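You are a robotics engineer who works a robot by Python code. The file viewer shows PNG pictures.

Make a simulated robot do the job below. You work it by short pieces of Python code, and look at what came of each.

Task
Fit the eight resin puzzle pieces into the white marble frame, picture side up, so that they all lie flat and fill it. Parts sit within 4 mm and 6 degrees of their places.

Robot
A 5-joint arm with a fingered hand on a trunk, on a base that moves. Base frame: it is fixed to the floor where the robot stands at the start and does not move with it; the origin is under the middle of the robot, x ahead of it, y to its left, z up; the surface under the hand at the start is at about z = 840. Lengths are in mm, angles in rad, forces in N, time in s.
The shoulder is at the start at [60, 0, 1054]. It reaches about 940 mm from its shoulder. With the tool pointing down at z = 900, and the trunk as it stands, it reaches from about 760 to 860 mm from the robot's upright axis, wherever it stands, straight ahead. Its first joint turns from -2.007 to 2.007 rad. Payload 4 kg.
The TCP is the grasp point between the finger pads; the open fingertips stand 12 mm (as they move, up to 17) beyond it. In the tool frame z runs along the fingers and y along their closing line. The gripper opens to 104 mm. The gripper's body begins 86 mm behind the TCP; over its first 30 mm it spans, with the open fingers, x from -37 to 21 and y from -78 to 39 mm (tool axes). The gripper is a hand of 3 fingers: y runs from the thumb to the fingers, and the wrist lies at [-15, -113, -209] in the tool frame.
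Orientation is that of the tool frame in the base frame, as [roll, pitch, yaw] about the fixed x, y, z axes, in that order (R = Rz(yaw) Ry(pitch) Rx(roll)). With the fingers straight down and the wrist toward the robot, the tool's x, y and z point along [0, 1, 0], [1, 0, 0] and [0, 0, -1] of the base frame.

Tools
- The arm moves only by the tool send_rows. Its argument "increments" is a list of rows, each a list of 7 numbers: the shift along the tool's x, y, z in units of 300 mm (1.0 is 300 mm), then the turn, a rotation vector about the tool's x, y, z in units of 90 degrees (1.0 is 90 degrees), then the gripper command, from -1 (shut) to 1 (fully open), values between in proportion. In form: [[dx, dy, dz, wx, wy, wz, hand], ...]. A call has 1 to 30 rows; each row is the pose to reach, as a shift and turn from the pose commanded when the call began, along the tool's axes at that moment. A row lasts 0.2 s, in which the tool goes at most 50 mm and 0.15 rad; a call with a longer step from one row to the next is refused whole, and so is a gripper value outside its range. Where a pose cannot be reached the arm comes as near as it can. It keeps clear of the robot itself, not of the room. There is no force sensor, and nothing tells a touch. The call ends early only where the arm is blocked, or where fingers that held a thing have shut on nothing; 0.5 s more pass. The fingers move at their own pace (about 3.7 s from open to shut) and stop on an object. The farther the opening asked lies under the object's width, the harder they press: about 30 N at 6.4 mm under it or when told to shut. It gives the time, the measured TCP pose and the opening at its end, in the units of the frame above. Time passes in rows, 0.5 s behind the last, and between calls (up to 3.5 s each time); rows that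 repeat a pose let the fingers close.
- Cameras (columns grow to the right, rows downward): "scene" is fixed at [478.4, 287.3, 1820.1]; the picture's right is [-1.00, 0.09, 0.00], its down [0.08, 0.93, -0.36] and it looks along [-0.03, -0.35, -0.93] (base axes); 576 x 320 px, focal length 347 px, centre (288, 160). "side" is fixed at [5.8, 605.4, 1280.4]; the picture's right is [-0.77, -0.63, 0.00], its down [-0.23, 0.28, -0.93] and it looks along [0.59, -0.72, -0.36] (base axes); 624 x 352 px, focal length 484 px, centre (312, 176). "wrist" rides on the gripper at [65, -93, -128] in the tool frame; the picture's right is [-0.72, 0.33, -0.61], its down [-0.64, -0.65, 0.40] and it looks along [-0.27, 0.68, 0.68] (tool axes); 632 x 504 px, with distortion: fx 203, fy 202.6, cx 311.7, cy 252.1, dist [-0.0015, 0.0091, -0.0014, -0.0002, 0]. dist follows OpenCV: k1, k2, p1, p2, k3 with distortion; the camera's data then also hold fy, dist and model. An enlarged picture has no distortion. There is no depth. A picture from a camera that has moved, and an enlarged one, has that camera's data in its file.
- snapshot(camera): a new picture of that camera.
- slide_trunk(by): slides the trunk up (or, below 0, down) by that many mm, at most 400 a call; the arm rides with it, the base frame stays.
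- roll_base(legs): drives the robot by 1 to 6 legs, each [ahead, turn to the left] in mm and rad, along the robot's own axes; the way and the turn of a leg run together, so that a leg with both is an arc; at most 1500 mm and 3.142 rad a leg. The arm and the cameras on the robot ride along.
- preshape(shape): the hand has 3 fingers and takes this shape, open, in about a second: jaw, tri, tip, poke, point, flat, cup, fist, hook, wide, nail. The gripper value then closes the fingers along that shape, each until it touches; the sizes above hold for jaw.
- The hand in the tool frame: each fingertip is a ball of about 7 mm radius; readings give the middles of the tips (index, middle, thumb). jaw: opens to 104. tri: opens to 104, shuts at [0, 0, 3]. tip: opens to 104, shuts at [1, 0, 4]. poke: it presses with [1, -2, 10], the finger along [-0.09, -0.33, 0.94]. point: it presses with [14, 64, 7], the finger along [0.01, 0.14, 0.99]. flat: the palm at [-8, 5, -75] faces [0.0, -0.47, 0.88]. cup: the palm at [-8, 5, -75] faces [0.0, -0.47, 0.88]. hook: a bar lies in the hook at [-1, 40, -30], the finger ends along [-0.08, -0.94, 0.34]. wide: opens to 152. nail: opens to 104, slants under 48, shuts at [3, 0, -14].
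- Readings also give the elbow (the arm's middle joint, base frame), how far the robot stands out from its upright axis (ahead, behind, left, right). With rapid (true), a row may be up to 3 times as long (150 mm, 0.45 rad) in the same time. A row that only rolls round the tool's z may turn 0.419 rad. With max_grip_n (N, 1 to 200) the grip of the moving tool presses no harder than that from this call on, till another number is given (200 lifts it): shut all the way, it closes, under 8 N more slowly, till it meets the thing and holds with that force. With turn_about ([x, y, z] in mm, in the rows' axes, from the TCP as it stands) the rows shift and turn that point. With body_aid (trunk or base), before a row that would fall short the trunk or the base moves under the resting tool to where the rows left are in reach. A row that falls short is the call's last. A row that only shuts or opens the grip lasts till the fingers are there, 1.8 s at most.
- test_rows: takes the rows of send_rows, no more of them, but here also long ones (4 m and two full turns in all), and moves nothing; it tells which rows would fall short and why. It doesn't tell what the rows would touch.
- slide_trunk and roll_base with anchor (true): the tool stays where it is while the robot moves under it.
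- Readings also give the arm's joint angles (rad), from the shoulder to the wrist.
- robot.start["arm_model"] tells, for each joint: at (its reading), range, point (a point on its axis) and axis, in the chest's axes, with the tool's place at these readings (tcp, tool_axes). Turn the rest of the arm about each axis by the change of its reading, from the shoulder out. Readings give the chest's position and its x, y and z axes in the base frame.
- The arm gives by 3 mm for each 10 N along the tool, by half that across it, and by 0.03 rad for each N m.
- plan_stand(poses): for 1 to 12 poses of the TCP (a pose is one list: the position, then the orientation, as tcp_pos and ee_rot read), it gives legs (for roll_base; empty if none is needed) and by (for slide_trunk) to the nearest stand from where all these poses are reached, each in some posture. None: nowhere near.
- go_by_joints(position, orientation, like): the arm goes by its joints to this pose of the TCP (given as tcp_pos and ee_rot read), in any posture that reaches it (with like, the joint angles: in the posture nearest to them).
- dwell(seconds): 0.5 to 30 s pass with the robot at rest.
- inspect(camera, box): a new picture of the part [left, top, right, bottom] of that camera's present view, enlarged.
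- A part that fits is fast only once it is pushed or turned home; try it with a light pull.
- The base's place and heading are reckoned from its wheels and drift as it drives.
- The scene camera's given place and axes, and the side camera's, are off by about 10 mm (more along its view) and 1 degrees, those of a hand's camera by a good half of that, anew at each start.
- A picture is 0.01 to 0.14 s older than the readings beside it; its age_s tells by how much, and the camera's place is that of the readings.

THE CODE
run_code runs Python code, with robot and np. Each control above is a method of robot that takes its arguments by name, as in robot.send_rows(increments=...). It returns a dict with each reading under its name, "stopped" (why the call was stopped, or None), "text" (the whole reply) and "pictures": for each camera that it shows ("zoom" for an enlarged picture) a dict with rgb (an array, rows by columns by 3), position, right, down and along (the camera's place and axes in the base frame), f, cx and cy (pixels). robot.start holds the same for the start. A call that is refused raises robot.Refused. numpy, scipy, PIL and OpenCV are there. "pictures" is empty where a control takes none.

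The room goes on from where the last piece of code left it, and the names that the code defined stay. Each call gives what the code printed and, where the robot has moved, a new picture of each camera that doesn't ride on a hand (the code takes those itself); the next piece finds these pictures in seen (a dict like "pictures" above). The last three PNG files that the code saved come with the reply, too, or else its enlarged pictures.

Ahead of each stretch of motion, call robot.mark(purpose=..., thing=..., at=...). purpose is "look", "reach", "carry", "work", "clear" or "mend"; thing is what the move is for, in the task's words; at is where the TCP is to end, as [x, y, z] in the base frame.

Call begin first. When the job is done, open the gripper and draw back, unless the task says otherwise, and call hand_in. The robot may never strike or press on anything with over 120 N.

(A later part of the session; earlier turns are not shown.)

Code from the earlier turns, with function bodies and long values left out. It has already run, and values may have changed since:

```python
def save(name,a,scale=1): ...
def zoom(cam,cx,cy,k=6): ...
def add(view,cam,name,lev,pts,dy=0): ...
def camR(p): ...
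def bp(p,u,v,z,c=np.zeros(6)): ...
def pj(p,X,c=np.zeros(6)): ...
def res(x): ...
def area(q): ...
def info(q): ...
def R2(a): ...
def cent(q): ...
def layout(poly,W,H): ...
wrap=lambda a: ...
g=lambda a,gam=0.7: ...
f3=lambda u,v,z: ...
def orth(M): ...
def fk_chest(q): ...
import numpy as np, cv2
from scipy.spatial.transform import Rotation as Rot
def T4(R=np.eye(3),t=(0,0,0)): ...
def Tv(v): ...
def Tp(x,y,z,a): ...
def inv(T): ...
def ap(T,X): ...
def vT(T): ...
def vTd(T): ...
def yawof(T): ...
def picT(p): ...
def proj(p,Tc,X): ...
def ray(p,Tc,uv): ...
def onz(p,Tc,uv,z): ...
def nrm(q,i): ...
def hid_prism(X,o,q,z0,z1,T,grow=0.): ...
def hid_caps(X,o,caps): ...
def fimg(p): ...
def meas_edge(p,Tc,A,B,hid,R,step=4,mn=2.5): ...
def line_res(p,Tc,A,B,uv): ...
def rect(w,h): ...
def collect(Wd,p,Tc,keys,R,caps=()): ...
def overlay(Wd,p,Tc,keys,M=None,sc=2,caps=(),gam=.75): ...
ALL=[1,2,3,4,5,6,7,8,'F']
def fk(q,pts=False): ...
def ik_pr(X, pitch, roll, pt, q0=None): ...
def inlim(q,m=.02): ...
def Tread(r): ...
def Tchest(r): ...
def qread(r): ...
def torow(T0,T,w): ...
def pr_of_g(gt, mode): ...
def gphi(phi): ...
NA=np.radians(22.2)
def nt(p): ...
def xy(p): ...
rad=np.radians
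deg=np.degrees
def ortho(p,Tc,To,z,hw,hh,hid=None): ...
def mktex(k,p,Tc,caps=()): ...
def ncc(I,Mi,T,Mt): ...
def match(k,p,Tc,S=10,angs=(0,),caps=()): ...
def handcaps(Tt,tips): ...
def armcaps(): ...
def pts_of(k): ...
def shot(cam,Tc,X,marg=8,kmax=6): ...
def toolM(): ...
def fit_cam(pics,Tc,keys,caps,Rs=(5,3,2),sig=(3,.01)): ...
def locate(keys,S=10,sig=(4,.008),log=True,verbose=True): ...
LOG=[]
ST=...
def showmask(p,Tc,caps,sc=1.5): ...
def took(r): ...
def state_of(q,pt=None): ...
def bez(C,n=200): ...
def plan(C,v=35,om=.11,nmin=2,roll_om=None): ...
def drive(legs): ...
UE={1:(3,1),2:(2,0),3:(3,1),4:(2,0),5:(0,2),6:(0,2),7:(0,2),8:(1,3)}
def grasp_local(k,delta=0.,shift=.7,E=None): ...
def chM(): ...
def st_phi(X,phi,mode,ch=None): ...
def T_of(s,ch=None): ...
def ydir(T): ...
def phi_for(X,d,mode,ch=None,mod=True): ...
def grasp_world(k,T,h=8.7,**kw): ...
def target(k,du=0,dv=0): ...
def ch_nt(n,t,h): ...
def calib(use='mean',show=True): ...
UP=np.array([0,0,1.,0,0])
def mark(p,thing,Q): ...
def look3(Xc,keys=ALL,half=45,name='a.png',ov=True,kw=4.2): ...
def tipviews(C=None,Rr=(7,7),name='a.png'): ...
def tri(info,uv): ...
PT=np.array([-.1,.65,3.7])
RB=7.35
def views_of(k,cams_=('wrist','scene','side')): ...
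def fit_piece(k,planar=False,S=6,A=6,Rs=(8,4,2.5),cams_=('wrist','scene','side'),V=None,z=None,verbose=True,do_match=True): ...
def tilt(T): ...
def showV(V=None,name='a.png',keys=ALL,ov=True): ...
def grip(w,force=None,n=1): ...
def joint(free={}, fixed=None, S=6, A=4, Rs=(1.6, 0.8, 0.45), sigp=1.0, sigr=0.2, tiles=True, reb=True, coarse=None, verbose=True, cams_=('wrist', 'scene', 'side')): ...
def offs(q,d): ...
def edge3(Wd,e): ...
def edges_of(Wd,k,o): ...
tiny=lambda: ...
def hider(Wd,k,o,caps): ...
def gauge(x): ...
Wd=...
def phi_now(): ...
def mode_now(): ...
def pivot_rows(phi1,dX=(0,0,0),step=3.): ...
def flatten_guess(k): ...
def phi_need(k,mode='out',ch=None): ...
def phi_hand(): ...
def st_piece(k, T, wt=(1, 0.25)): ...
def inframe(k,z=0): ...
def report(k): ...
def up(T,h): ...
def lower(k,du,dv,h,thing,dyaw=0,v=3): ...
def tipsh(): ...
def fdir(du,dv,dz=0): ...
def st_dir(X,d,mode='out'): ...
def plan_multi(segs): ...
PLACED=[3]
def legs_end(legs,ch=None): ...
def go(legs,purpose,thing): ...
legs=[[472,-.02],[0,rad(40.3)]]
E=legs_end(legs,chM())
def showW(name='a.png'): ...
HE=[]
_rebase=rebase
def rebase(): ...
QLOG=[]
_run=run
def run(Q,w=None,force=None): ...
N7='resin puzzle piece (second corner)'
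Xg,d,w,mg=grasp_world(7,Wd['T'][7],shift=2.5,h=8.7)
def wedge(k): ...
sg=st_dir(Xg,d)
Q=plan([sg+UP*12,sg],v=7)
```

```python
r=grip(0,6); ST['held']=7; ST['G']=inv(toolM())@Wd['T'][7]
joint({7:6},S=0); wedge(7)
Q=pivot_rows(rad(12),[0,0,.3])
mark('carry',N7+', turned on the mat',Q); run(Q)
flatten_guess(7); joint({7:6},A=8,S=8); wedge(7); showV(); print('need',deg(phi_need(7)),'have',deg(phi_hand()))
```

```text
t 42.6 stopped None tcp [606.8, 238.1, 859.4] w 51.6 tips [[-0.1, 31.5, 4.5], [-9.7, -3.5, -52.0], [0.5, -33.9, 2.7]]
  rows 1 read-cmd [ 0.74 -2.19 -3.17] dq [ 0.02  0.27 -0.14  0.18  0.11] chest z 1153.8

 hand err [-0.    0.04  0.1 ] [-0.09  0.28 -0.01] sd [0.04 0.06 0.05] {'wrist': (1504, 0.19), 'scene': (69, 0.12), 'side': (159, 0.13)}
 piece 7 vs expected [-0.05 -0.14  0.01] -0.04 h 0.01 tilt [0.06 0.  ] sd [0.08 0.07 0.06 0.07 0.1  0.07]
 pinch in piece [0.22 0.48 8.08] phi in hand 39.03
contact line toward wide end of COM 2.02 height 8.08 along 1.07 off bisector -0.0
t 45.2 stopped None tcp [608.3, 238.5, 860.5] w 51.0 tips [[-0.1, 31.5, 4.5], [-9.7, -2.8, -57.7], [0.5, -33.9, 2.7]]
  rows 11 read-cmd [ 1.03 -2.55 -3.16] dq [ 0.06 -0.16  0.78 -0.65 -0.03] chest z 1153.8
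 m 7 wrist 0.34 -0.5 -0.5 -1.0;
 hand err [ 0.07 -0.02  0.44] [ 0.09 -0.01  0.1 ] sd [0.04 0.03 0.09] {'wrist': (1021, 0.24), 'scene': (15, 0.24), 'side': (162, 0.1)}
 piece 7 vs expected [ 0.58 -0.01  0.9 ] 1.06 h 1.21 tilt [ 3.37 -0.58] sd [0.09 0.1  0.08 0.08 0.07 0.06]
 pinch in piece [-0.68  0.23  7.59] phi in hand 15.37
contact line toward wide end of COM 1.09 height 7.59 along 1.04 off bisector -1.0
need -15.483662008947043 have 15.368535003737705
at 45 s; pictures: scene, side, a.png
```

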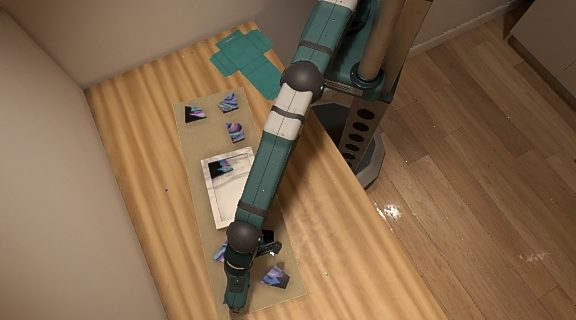

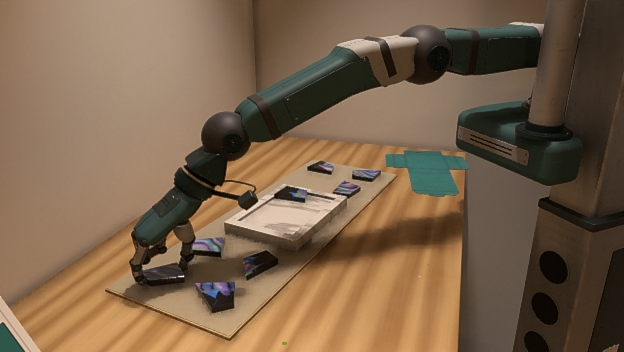

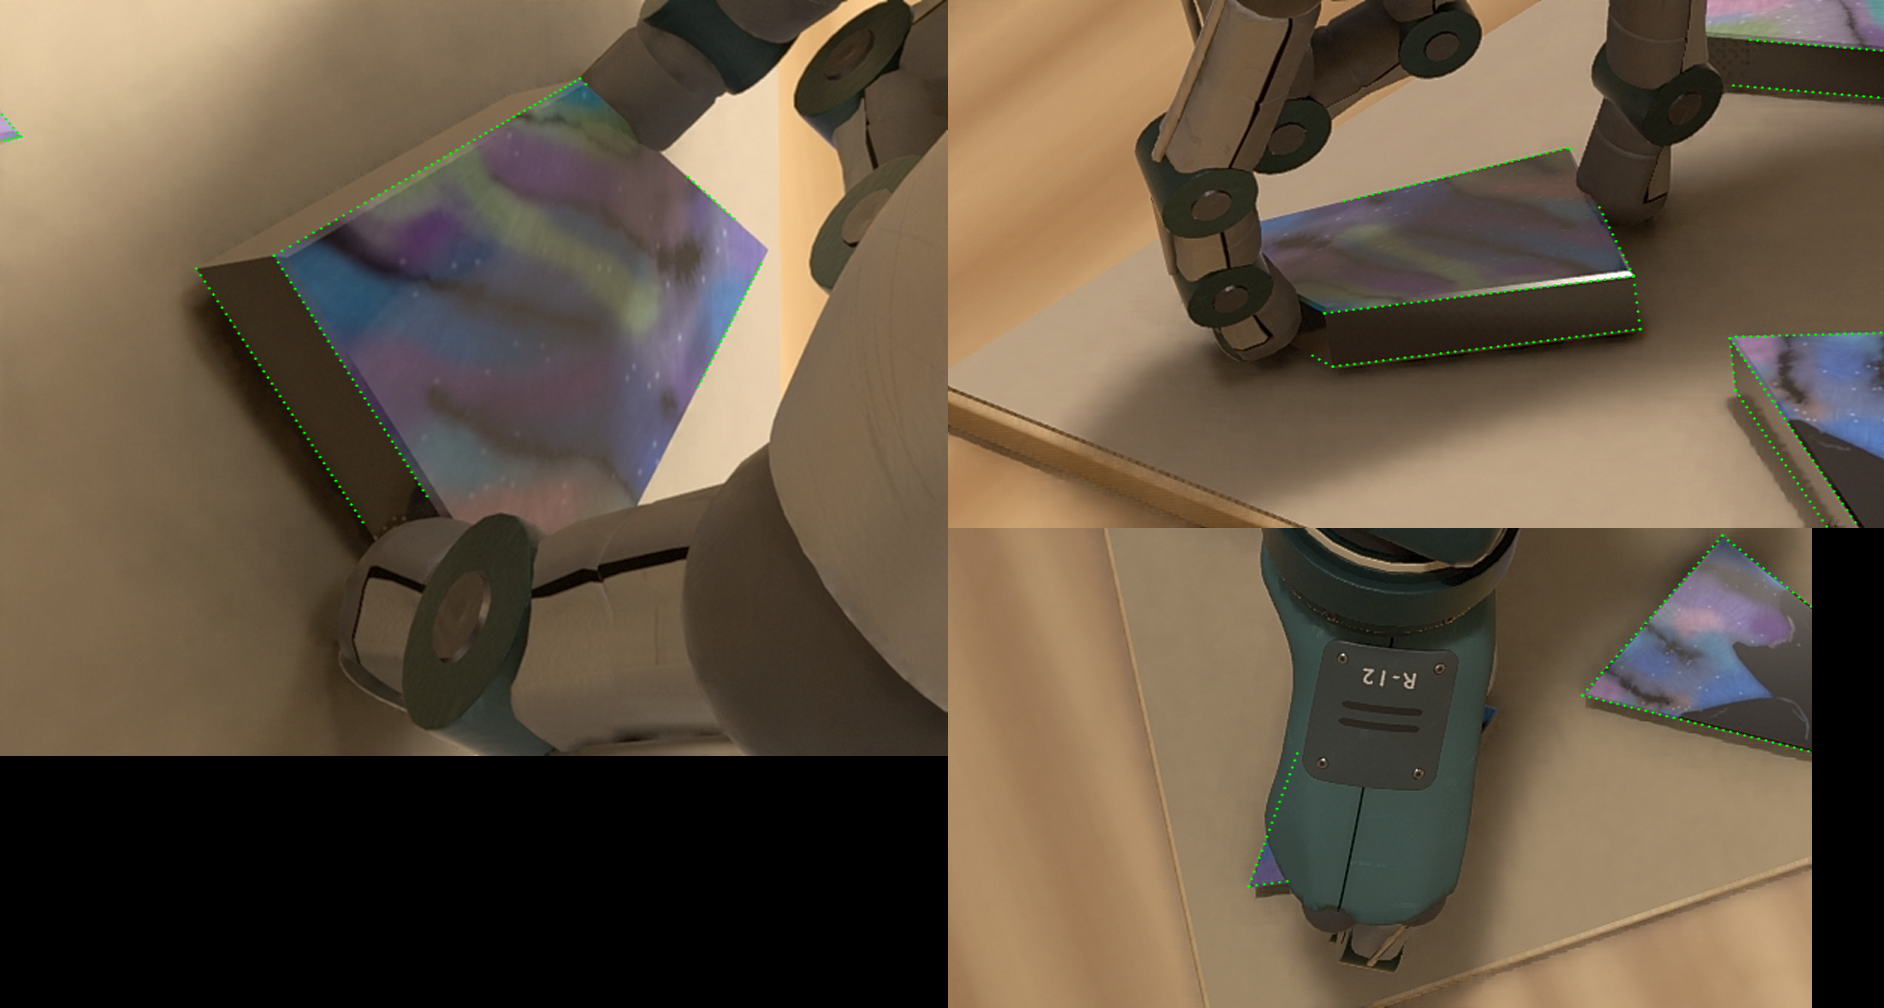

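```python
def pdist(P_,q):
    P_=np.atleast_2d(P_); D=[]; ins=np.ones(len(P_),bool)
    for i in range(4):
        a,b=q[i],q[(i+1)%4]; t=np.clip((P_-a)@(b-a)/((b-a)@(b-a)),0,1); D.append(np.linalg.norm(P_-a-t[:,None]*(b-a),axis=1)); ins&=(P_-a)@nrm(q,i)<0
    return np.min(D,0)*np.where(ins,-1,1)
def wpoly(k,T=None): return ap(Wd['T'][k] if T is None else T,np.c_[rect(Wd['ow'],Wd['oh']) if k=='F' else Wd['shape'][k],np.zeros(4)])[:,:2]
def clear_pivot(k,Q):
    T0=chM()@fk(ST['q']); c0=ap(T0,PT); out={}
    for q in Q:
        T=chM()@fk(q); D=Tp(*ap(T,PT),ydir(T)-ydir(T0))@Tp(*-c0,0); a=wpoly(k,D@Wd['T'][k]); tp=ap(T,np.array(ST['r']['fingertips'])[[0,2]])[:,:2]
        for j in ALL:
            if j!=k and j not in PLACED: b=wpoly(j); out[j]=min(out.get(j,99),pdist(a,b).min(),pdist(b,a).min(),pdist(tp,b).min()-9)
    return {j:round(float(v),1) for j,v in out.items() if v<50}
print(deg(ST['q']))
for dn,dt in [(0,0),(-10,-8),(-15,-12),(-20,-10),(-20,-16),(-25,-10),(-28,-15)]:
    try:
        Qa=pivot_rows(rad(0),[*xy([dn,dt]),-.5]); q0=ST['q']; ST['q']=Qa[-1]
        try: Qb=pivot_rows(rad(-19),[0,0,-.5])
        finally: ST['q']=q0
        print(dn,dt,'min elbow',deg(min(q[2] for q in Qa+Qb)).round(1),clear_pivot(7,Qa+Qb))
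    except Exception as e: print(dn,dt,repr(e))
```

```text
[-88.98  80.77  31.53  29.07 -19.45]
0 0 min elbow 27.1 {5: 43.6, 8: 23.1}
-10 -8 min elbow 31.8 {5: 40.7, 8: 15.2}
-15 -12 min elbow 32.4 {5: 37.4, 8: 12.0}
-20 -10 min elbow 32.7 {5: 40.0, 8: 6.6}
-20 -16 min elbow 33.0 {5: 34.2, 8: 9.4}
-25 -10 min elbow 33.0 {5: 40.6, 8: 2.3}
-28 -15 min elbow 33.5 {5: 36.2, 8: 2.2}
at 45 s; pictures: none, as the robot has not moved
```

```python
Q=pivot_rows(rad(-18.3),[0,0,-1.0],step=3.5)
mark('carry',N7+', turned on the mat',Q); run(Q)
flatten_guess(7); joint({7:6},A=5,S=5); wedge(7); showV(); print('need',deg(phi_need(7)),'have',deg(phi_hand()))
TI=tipviews(Rr=(6.7,8),name='b.png')
```

```text
t 47.6 stopped None tcp [607.6, 238.2, 860.6] w 50.2 tips [[-0.1, 31.5, 4.5], [-8.4, -3.1, -58.8], [0.1, -32.8, 3.3]]
  rows 10 read-cmd [-0.78 -2.05 -2.01] dq [-0.02  0.07  0.15 -0.13 -0.09] chest z 1153.8
 m 7 wrist 0.7 2.5 0.5 1.0;
 hand err [-0.6   0.1   0.19] [-0.24 -0.11  0.01] sd [0.08 0.03 0.14] {'wrist': (724, 0.12), 'scene': (45, 0.08), 'side': (163, 0.1)}
 piece 7 vs expected [ 1.29 -2.04 -0.15] 0.78 h 0.08 tilt [-0.01 -0.09] sd [0.08 0.11 0.09 0.12 0.13 0.08]
 pinch in piece [-3.41 -0.6   7.94] phi in hand -18.05
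contact line toward wide end of COM -1.76 height 7.94 along 0.79 off bisector -1.8
need -16.357377895436272 have -18.05378871864602
at 48 s; pictures: scene, side, a.png, b.png
```

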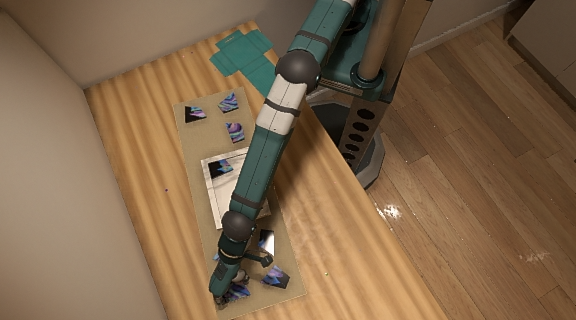

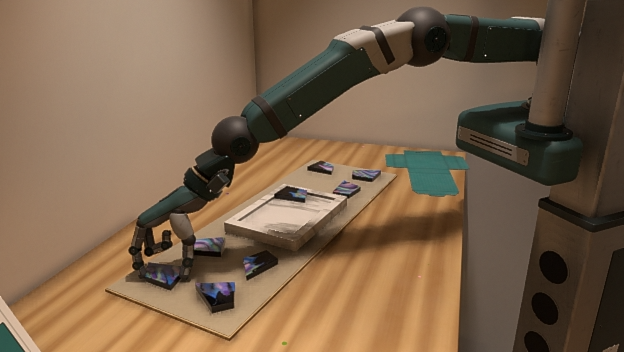

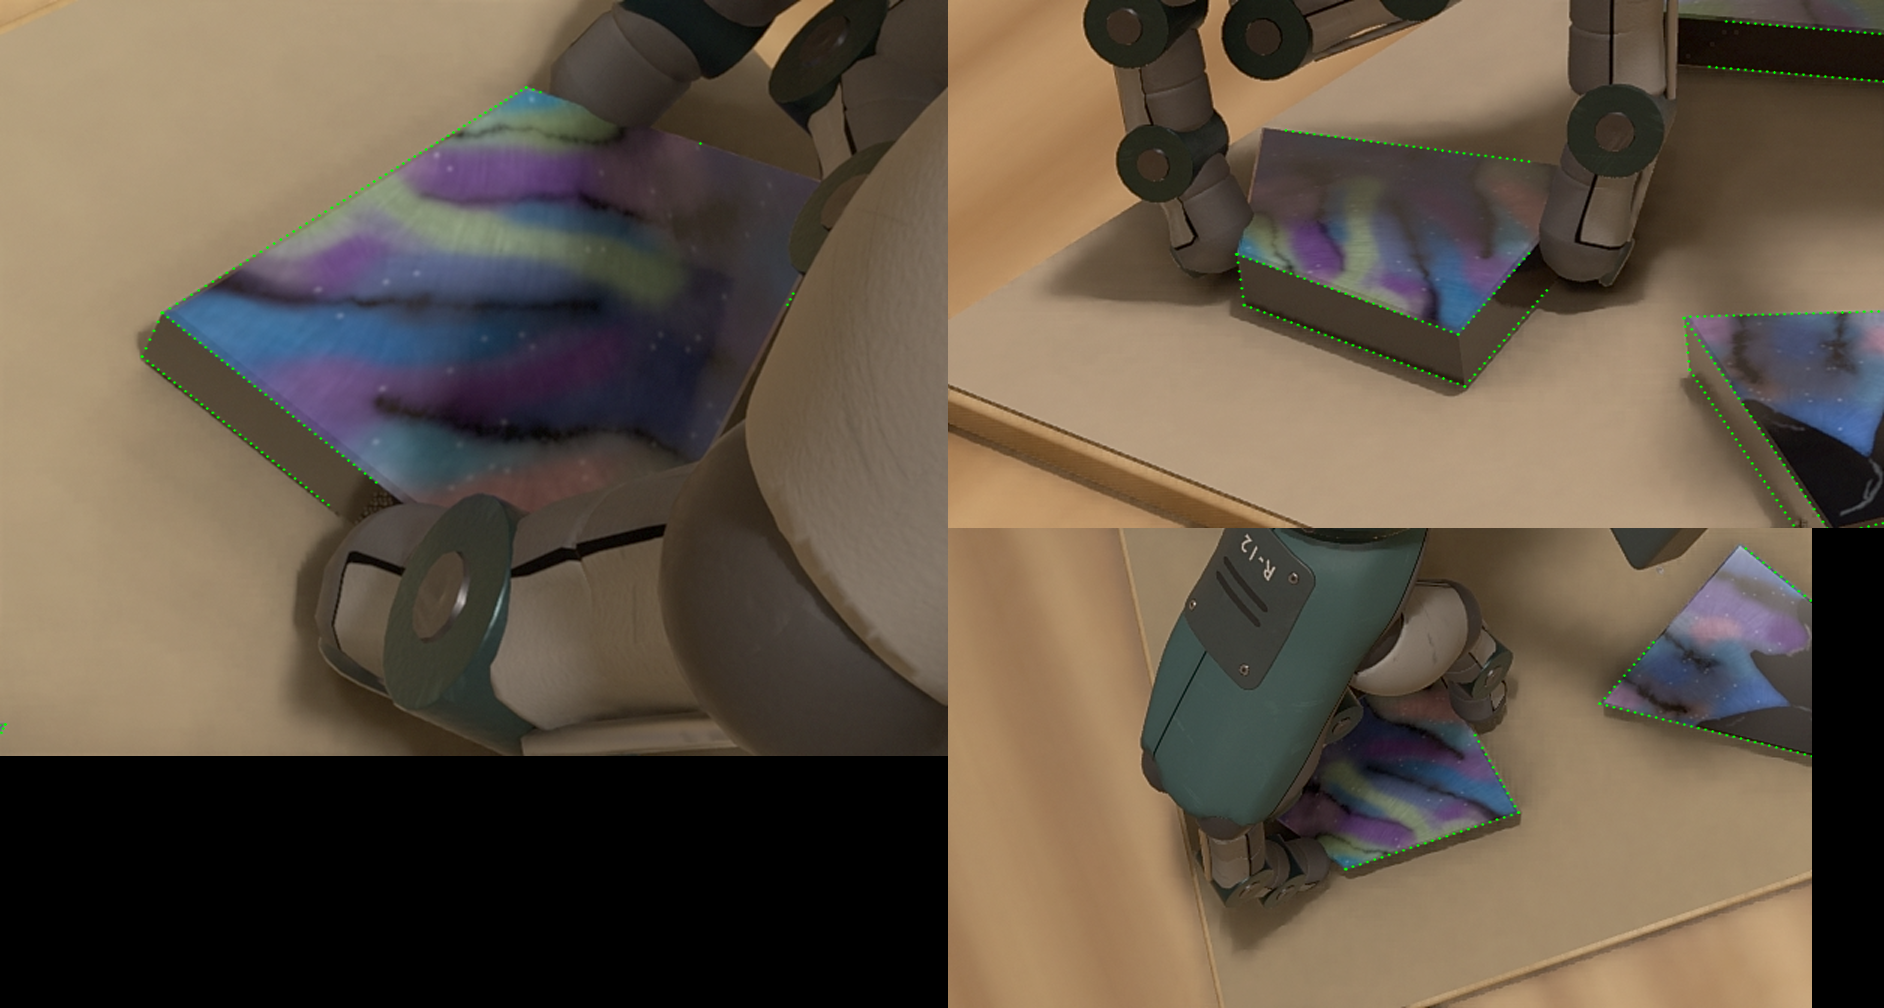

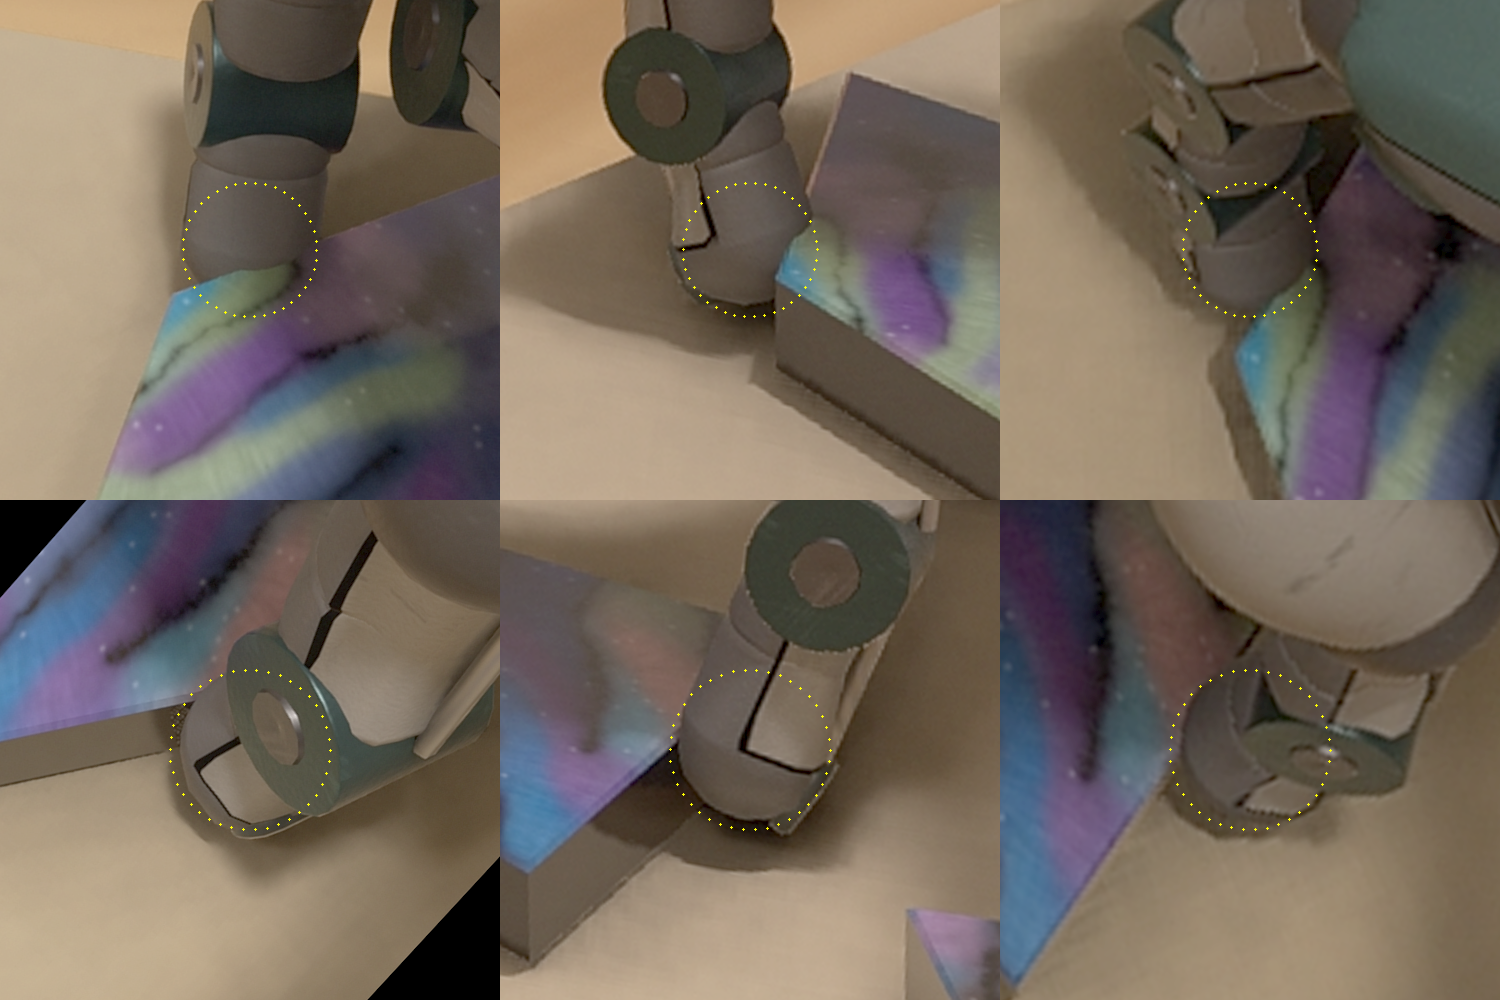

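```python
Ci,e1=tri(TI[:3],[(253,243),(241,238),(259,250)]); Ct,e2=tri(TI[3:],[(261,255),(257,243),(262,246)])
print(e1,e2,ap(inv(toolM()),[Ci,Ct])); L=ap(inv(Wd['T'][7]),[Ci,Ct]); print(L,pdist(L[:,:2],Wd['shape'][7]),np.linalg.norm(Ci-Ct)); print(Wd['shape'][7])
for l in LOG: print(l['t'],l['gripper_width'],round(l['fingertips'][0][1]-l['fingertips'][2][1]-l['gripper_width'],1),l['fingertips'][1][2])
p=zoom('side',165,262,6); save('a.png',g(p['rgb']),2)
```

```text
[-0.07 -0.09  0.95  0.15 -0.77 -0.39] [-0.09 -0.23  0.34  0.11 -0.13  0.02] [[ -0.    31.56   3.4 ]
 [ -0.46 -33.65   2.65]]
[[ -9.76  29.65   8.18]
 [  4.28 -34.03   8.92]] [4.43 6.35] 65.21204728703924
[[ 21.96 -27.29]
 [-29.94 -28.44]
 [-17.37  21.01]
 [ 20.4   39.42]]
0.9 102.9 13.3 -42.3
2.7 103.7 14.8 -47.1
5.2 103.7 14.8 -47.1
8.3 103.7 14.8 -47.1
13.5 78.7 12.1 -47.7
15.2 69.9 15.2 -47.7
16.5 58.7 15.0 -50.9
18.7 58.6 15.1 -53.1
21.2 58.0 14.0 -53.1
23.7 58.0 14.8 -53.1
25.0 50.5 14.2 -53.1
26.2 41.5 11.4 -53.1
28.4 23.7 11.0 -48.0
29.5 22.7 12.7 -47.5
31.9 70.6 15.5 -47.5
36.9 70.7 15.4 -47.5
39.6 67.6 15.4 -47.5
41.1 67.6 15.4 -47.5
42.6 51.6 13.8 -52.0
45.2 51.0 14.4 -57.7
47.6 50.2 14.1 -58.8
at 48 s; pictures: a.png
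```

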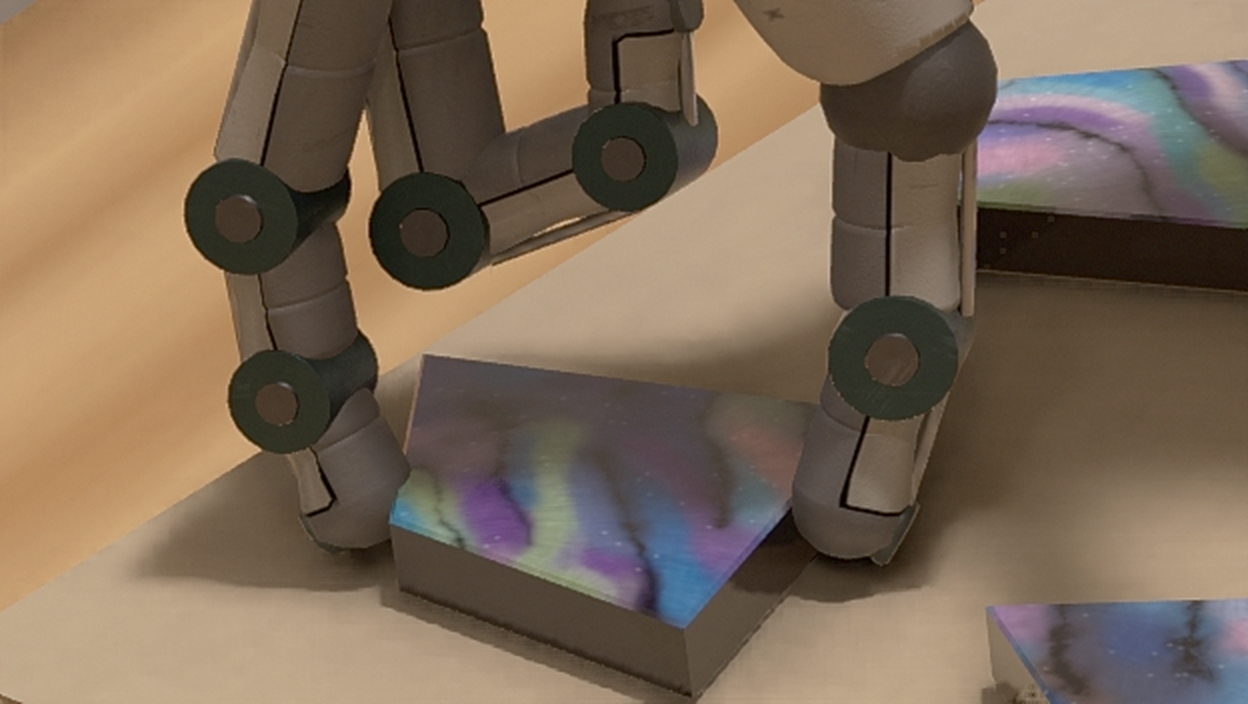

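```python
s0=state_of(ST['q']); Q=plan([s0+UP*9],v=6)
mark('carry',N7,Q); run(Q)
joint({7:6},A=3,S=3); wedge(7); print('need',deg(phi_need(7)),'have',deg(phi_hand())); showV()
```

```text
t 48.8 stopped None tcp [609.1, 239.3, 868.4] w 50.2 tips [[-0.1, 31.5, 4.5], [-8.4, -3.1, -58.8], [1.6, -33.5, 2.9]]
  rows 4 read-cmd [ 0.72 -0.95 -3.21] dq [-0.02  0.12  0.1  -0.25 -0.2 ] chest z 1153.8
 m 7 wrist 0.69 -1.0 0.0 -3.0;
 hand err [ 0.01  0.07 -0.8 ] [-0.01  0.01  0.14] sd [0.09 0.04 0.2 ] {'wrist': (651, 0.11), 'scene': (43, 0.13), 'side': (163, 0.12)}
 piece 7 vs expected [-1.32  1.41 -0.47] -1.37 h 8.60 tilt [8.37 0.29] sd [0.1  0.11 0.08 0.1  0.1  0.08]
 pinch in piece [-2.65 -0.32  7.32] phi in hand -9.9
contact line toward wide end of COM -0.95 height 7.32 along 0.95 off bisector -0.2
need -15.179857152896071 have -9.898483341387251
at 49 s; pictures: scene, side, a.png
```

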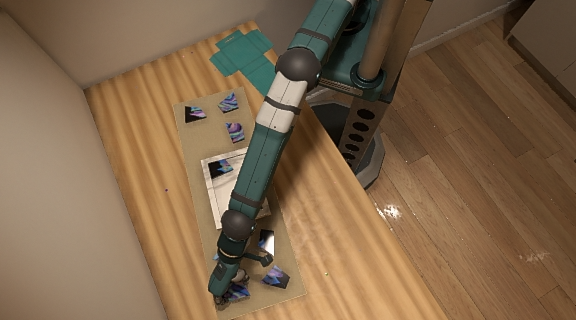

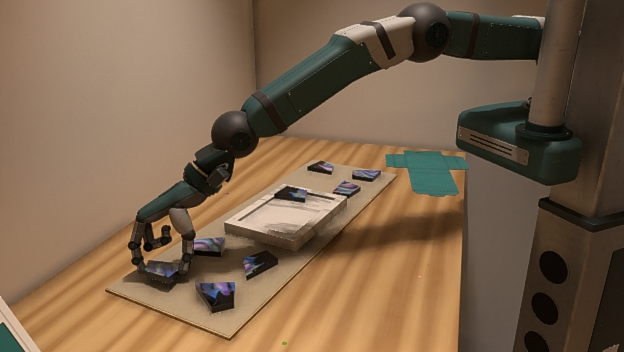

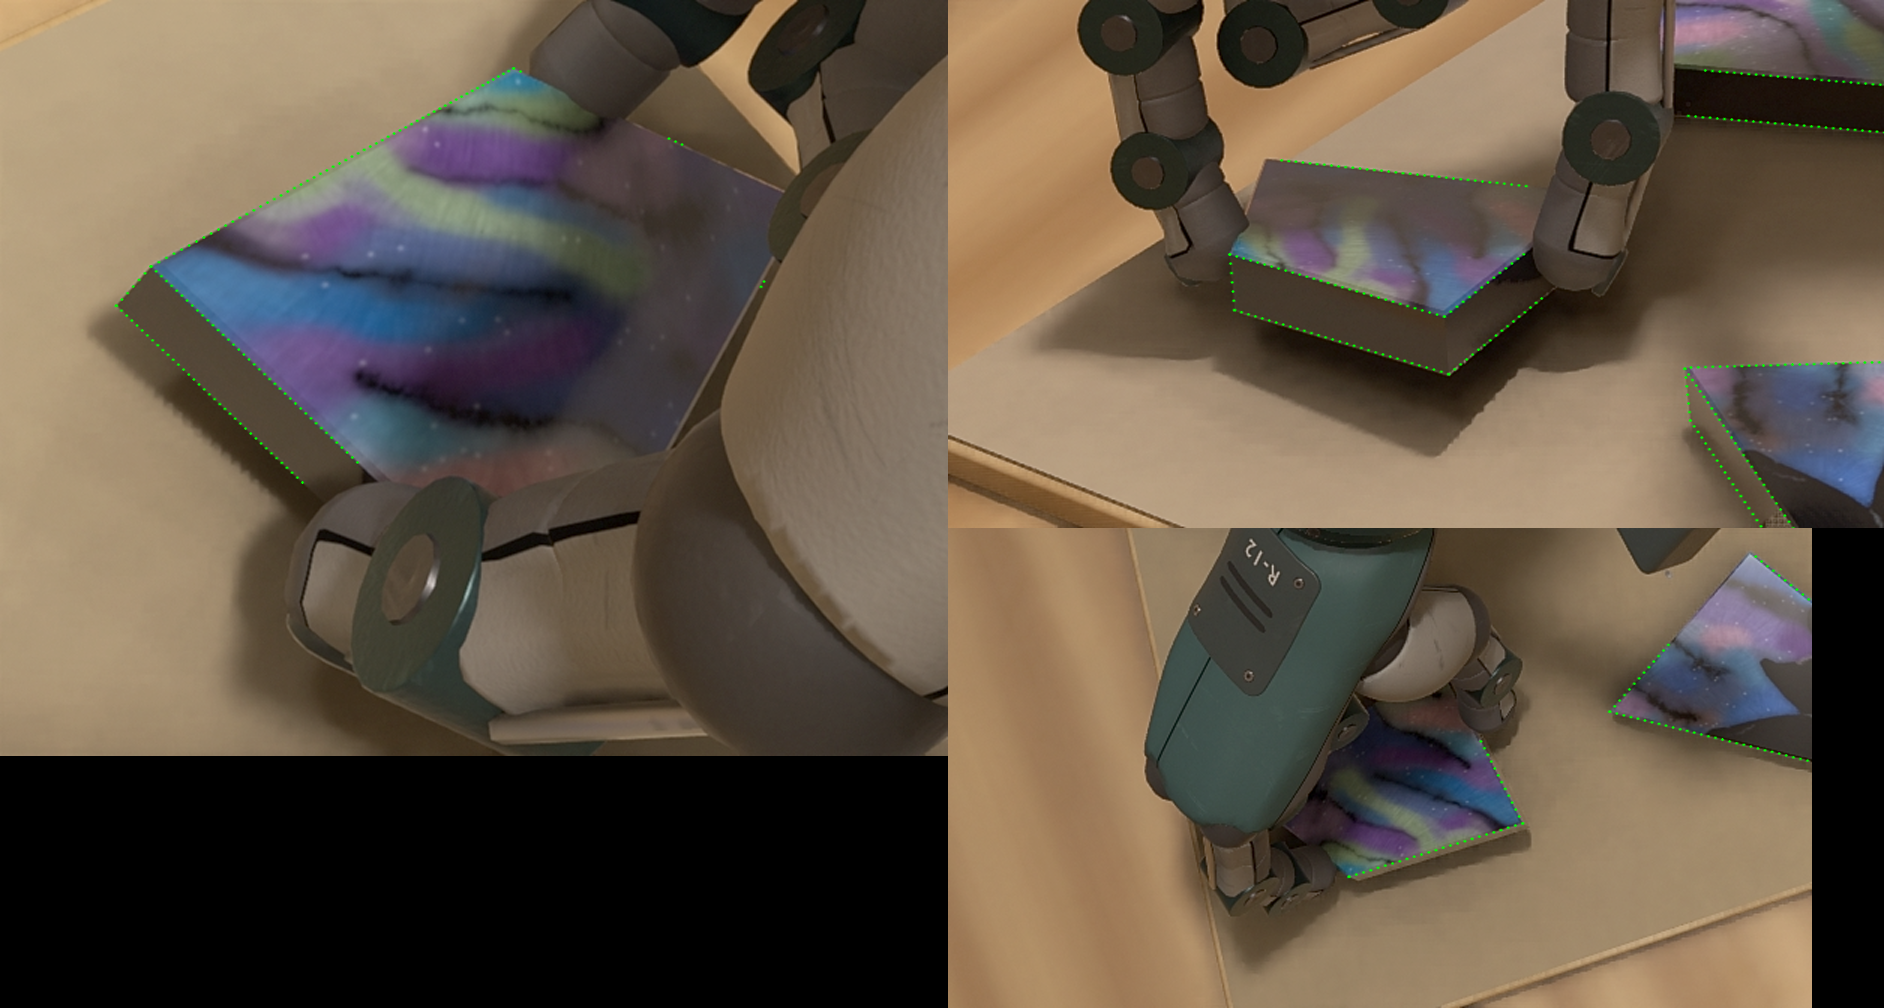

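```python
Ltips=ap(inv(HE[-2]['Tt']),[Ci,Ct])
TI=tipviews(ap(toolM(),Ltips),Rr=(6.7,8),name='b.png')
s0=state_of(ST['q']); Q=plan([s0+UP*7],v=30); Q=[Q[0],Q[-1]]
mark('carry',N7,Q); run(Q)
joint({7:6},A=3,S=3,Rs=(3,2,1.2,.7,.4)); wedge(7); print('need',deg(phi_need(7)),'have',deg(phi_hand())); showV()
```

```text
t 49.6 stopped None tcp [610.3, 238.2, 874.6] w 50.5 tips [[-0.1, 31.5, 4.5], [-8.4, -3.1, -58.8], [-0.4, -34.9, 3.0]]
  rows 2 read-cmd [ 1.92 -2.05 -4.01] dq [ 0.09  0.06  0.27 -0.25 -0.32] chest z 1153.8
 m 7 wrist 0.69 0.5 0.0 2.0;
 hand err [-0.   -0.68 -0.24] [-0.08 -0.14 -0.02] sd [0.09 0.05 0.16] {'wrist': (748, 0.16), 'scene': (47, 0.11), 'side': (162, 0.12)}
 piece 7 vs expected [ 0.35 -1.1  -0.66] 1.06 h 14.93 tilt [8.01 0.44] sd [0.08 0.11 0.07 0.1  0.09 0.06]
 pinch in piece [-3.19 -0.44  7.68] phi in hand -10.12
contact line toward wide end of COM -1.50 height 7.68 along 0.92 off bisector -1.3
need -16.121840438779177 have -10.116460598671893
at 50 s; pictures: scene, side, b.png, a.png
```

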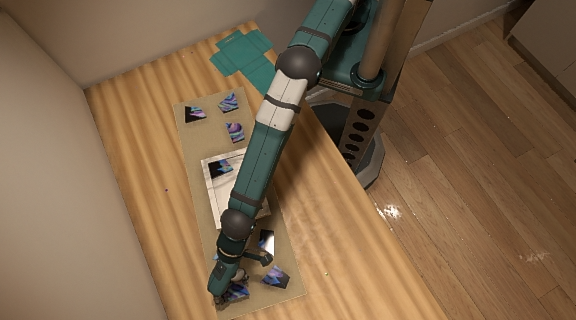

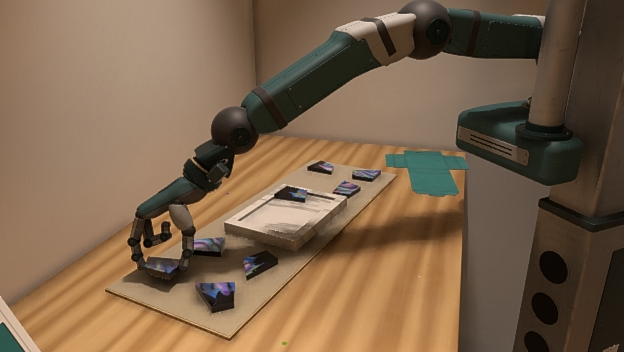

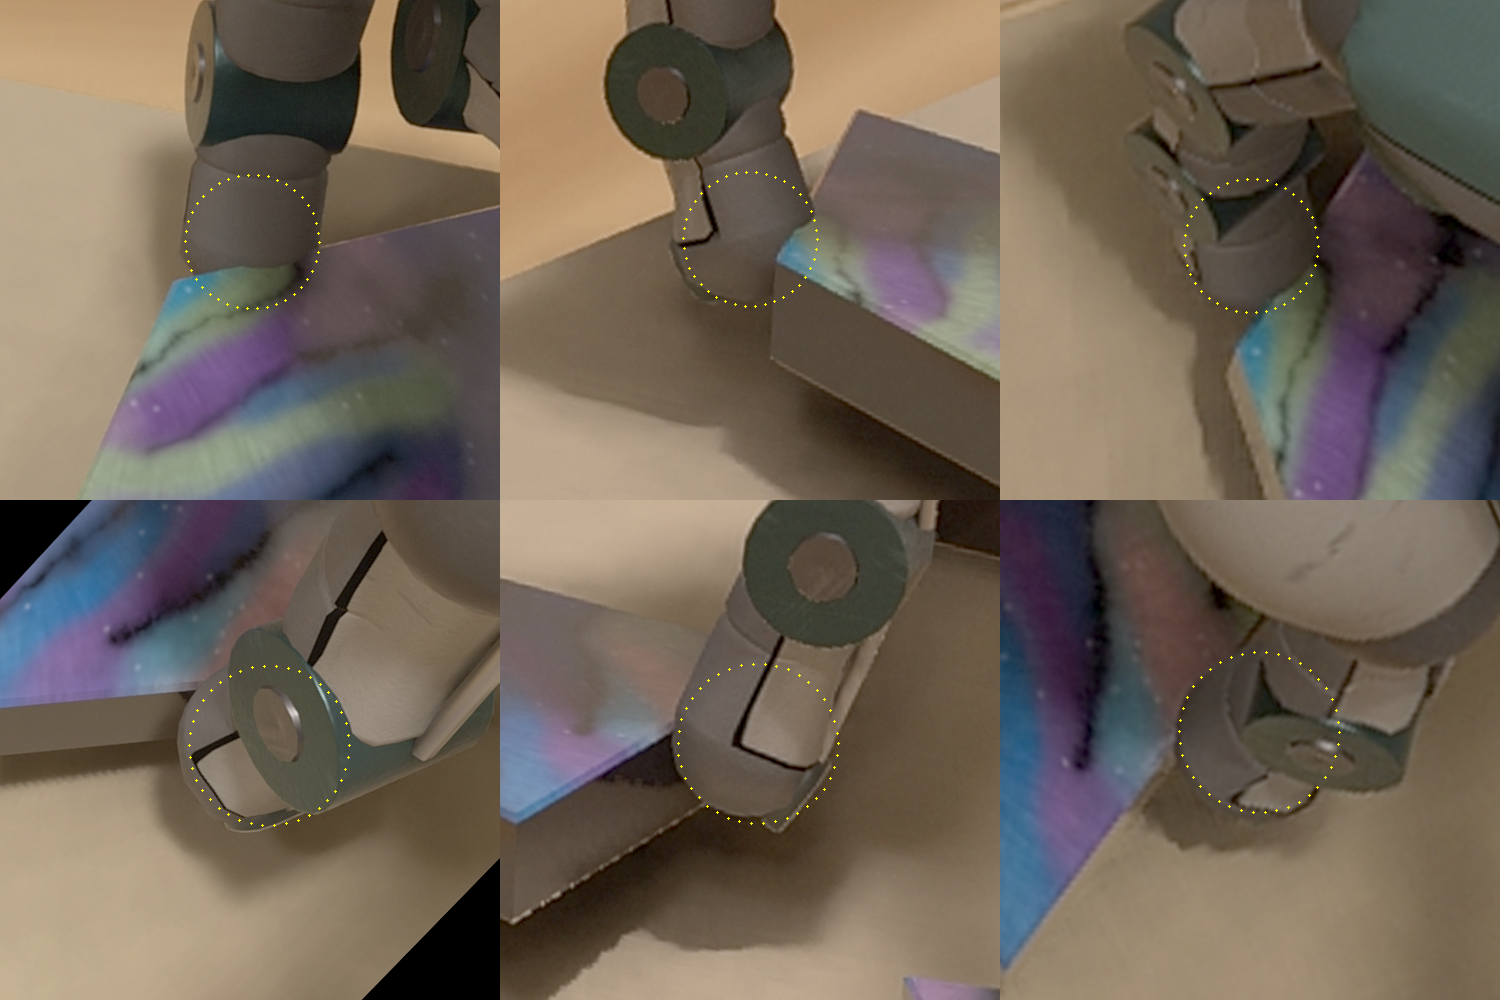

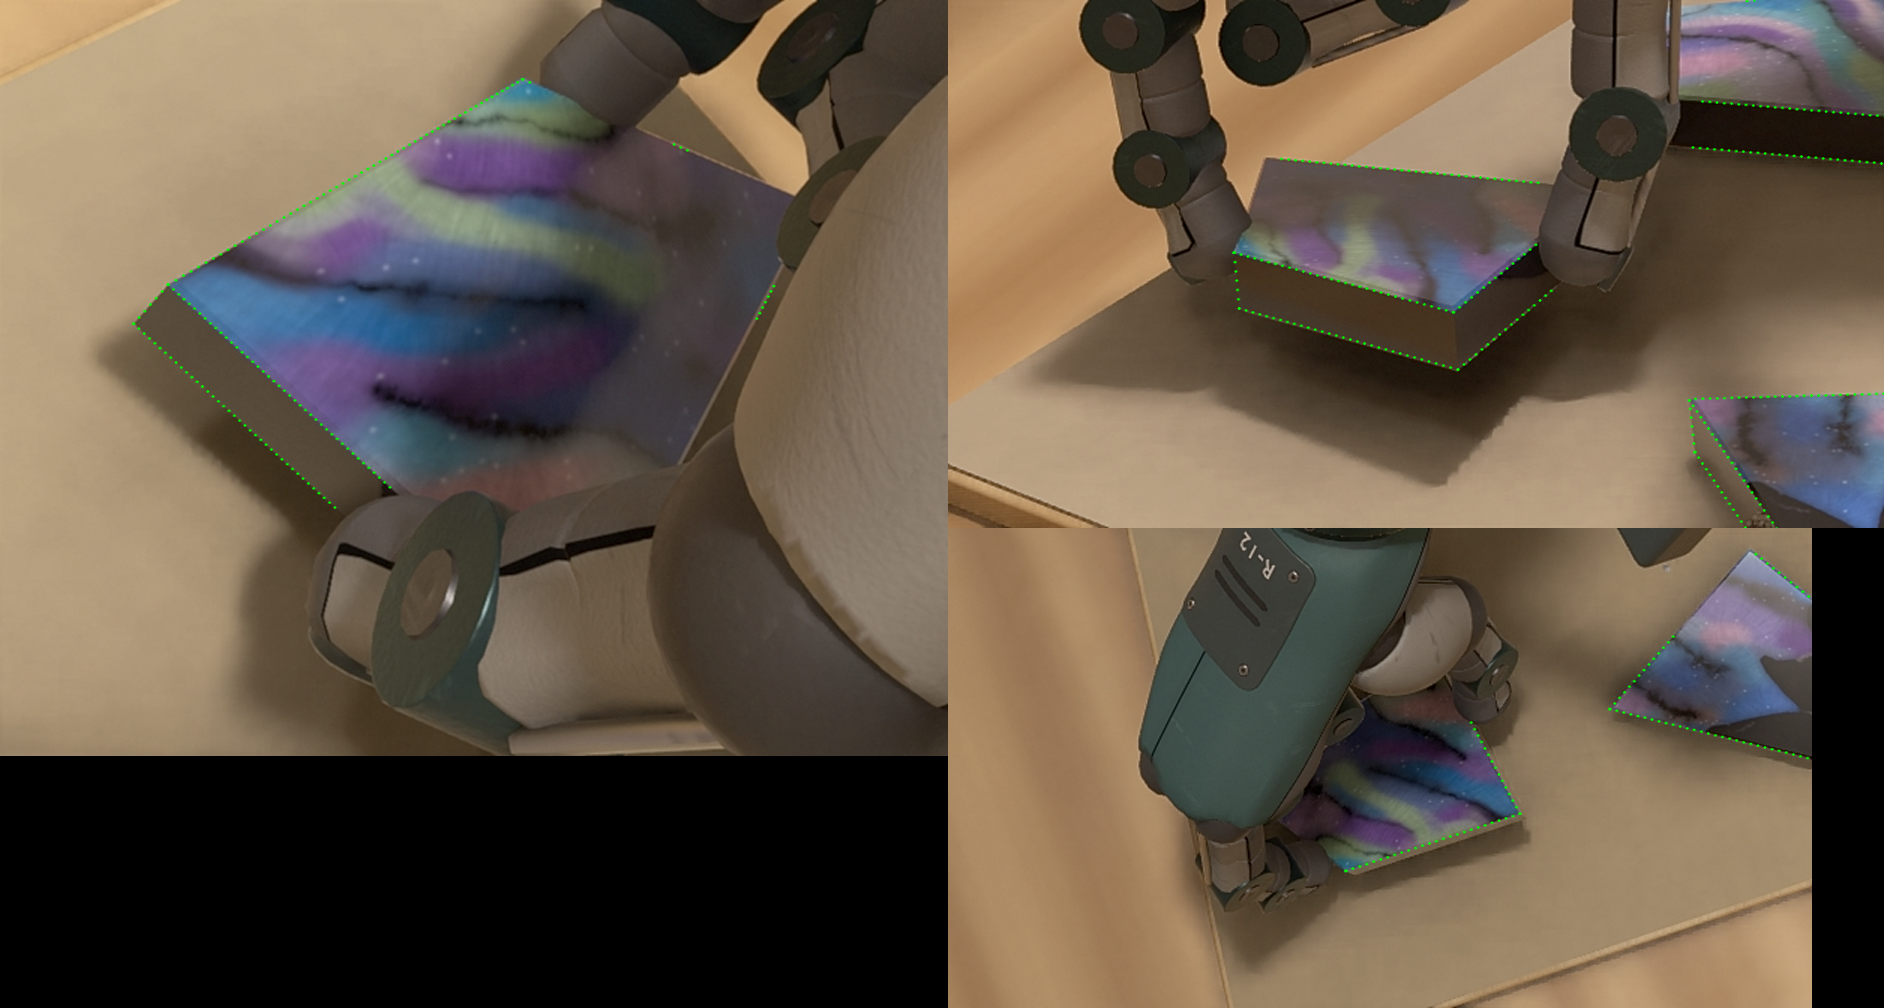

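```python
def tgt(k,du,dv,h,dyaw=0,slope=0):
    # slope>0 raises the +u side
    T=target(k,du,dv); c=ap(T,np.r_[cent(Wd['shape'][k]),0]); R=Rot.from_rotvec(fdir(0,-1)*rad(slope)).as_matrix()@Tp(0,0,0,rad(dyaw))[:3,:3]
    return up(T4(R,c-R@c)@T,h)
def predict(k,s):
    keep=Wd['T'][k].copy(),ST['Tt']; ST['Tt']=T_of(s)@ST['offR']; Wd['T'][k]=ST['Tt']@ST['G']; report(k); tipsh(); Wd['T'][k],ST['Tt']=keep
s0=state_of(ST['q']); s1=st_piece(7,tgt(7,-1.8,1.0,13.3,slope=3.5),wt=(1,.05)); predict(7,s1)
Q=plan([s0+UP*38,s1+UP*26,s1],v=38)
print([round(float(ap(chM()@fk(q)@ST['G'],np.c_[Wd['shape'][7],np.zeros(4)])[:,2].min()-Wd['zm']),1) for q in Q])
mark('carry',N7,Q); run(Q)
joint({7:6},A=4,S=5,Rs=(3,2,1.2,.7,.4)); wedge(7); report(7); tipsh(); showV()
```

```text
P7 off nominal [-1.85  1.29 13.32] yaw -0.24 corner h [ 9.3  16.86 16.48 11.5 ] gaps [('wall-1+0', [-1.31, -1.16]), ('wall+0-1', [1.84, 2.27]), (3, [2.75, 1.93])]
tip bottoms (index, thumb) u,v,h [ -2.62 -58.64  16.52 -67.08 -70.85  11.66]
[19.7, 27.9, 34.5, 38.6, 41.3, 42.9, 43.3, 42.6, 40.8, 37.1, 32.1, 25.3]
t 52.4 stopped None tcp [577.1, -117.6, 891.5] w 50.3 tips [[-0.1, 31.5, 4.5], [-8.4, -3.1, -58.8], [0.5, -33.3, 3.2]]
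  rows 12 read-cmd [ 1.41 -3.49 -1.44] dq [ 0.25  0.19 -0.03 -0.04 -0.53] chest z 1153.8
 m 7 wrist 0.8 -1.0 -0.5 1.0;
 hand err [1.24 1.97 1.83] [-0.38 -0.07 -0.05] sd [0.07 0.08 0.09] {'wrist': (1840, 0.25), 'scene': (77, 0.19), 'side': (121, 0.13)}
 piece 7 vs expected [1.75 2.49 0.88] -0.36 h 30.20 tilt [ 7.87 -3.98] sd [0.08 0.11 0.07 0.1  0.1  0.07]
 pinch in piece [-2.91 -0.92  8.71] phi in hand -9.85
contact line toward wide end of COM -1.35 height 8.71 along 0.40 off bisector -1.1
P7 off nominal [ 0.34  3.41 14.19] yaw -0.55 corner h [ 9.87 17.56 17.59 12.67] gaps [('wall-1+0', [0.8, 1.19]), ('wall+0-1', [3.73, 4.57]), (3, [-0.11, -0.73])]
tip bottoms (index, thumb) u,v,h [ -1.11 -56.99  18.28 -65.39 -69.13  13.58]
at 52 s; pictures: scene, side, a.png
```

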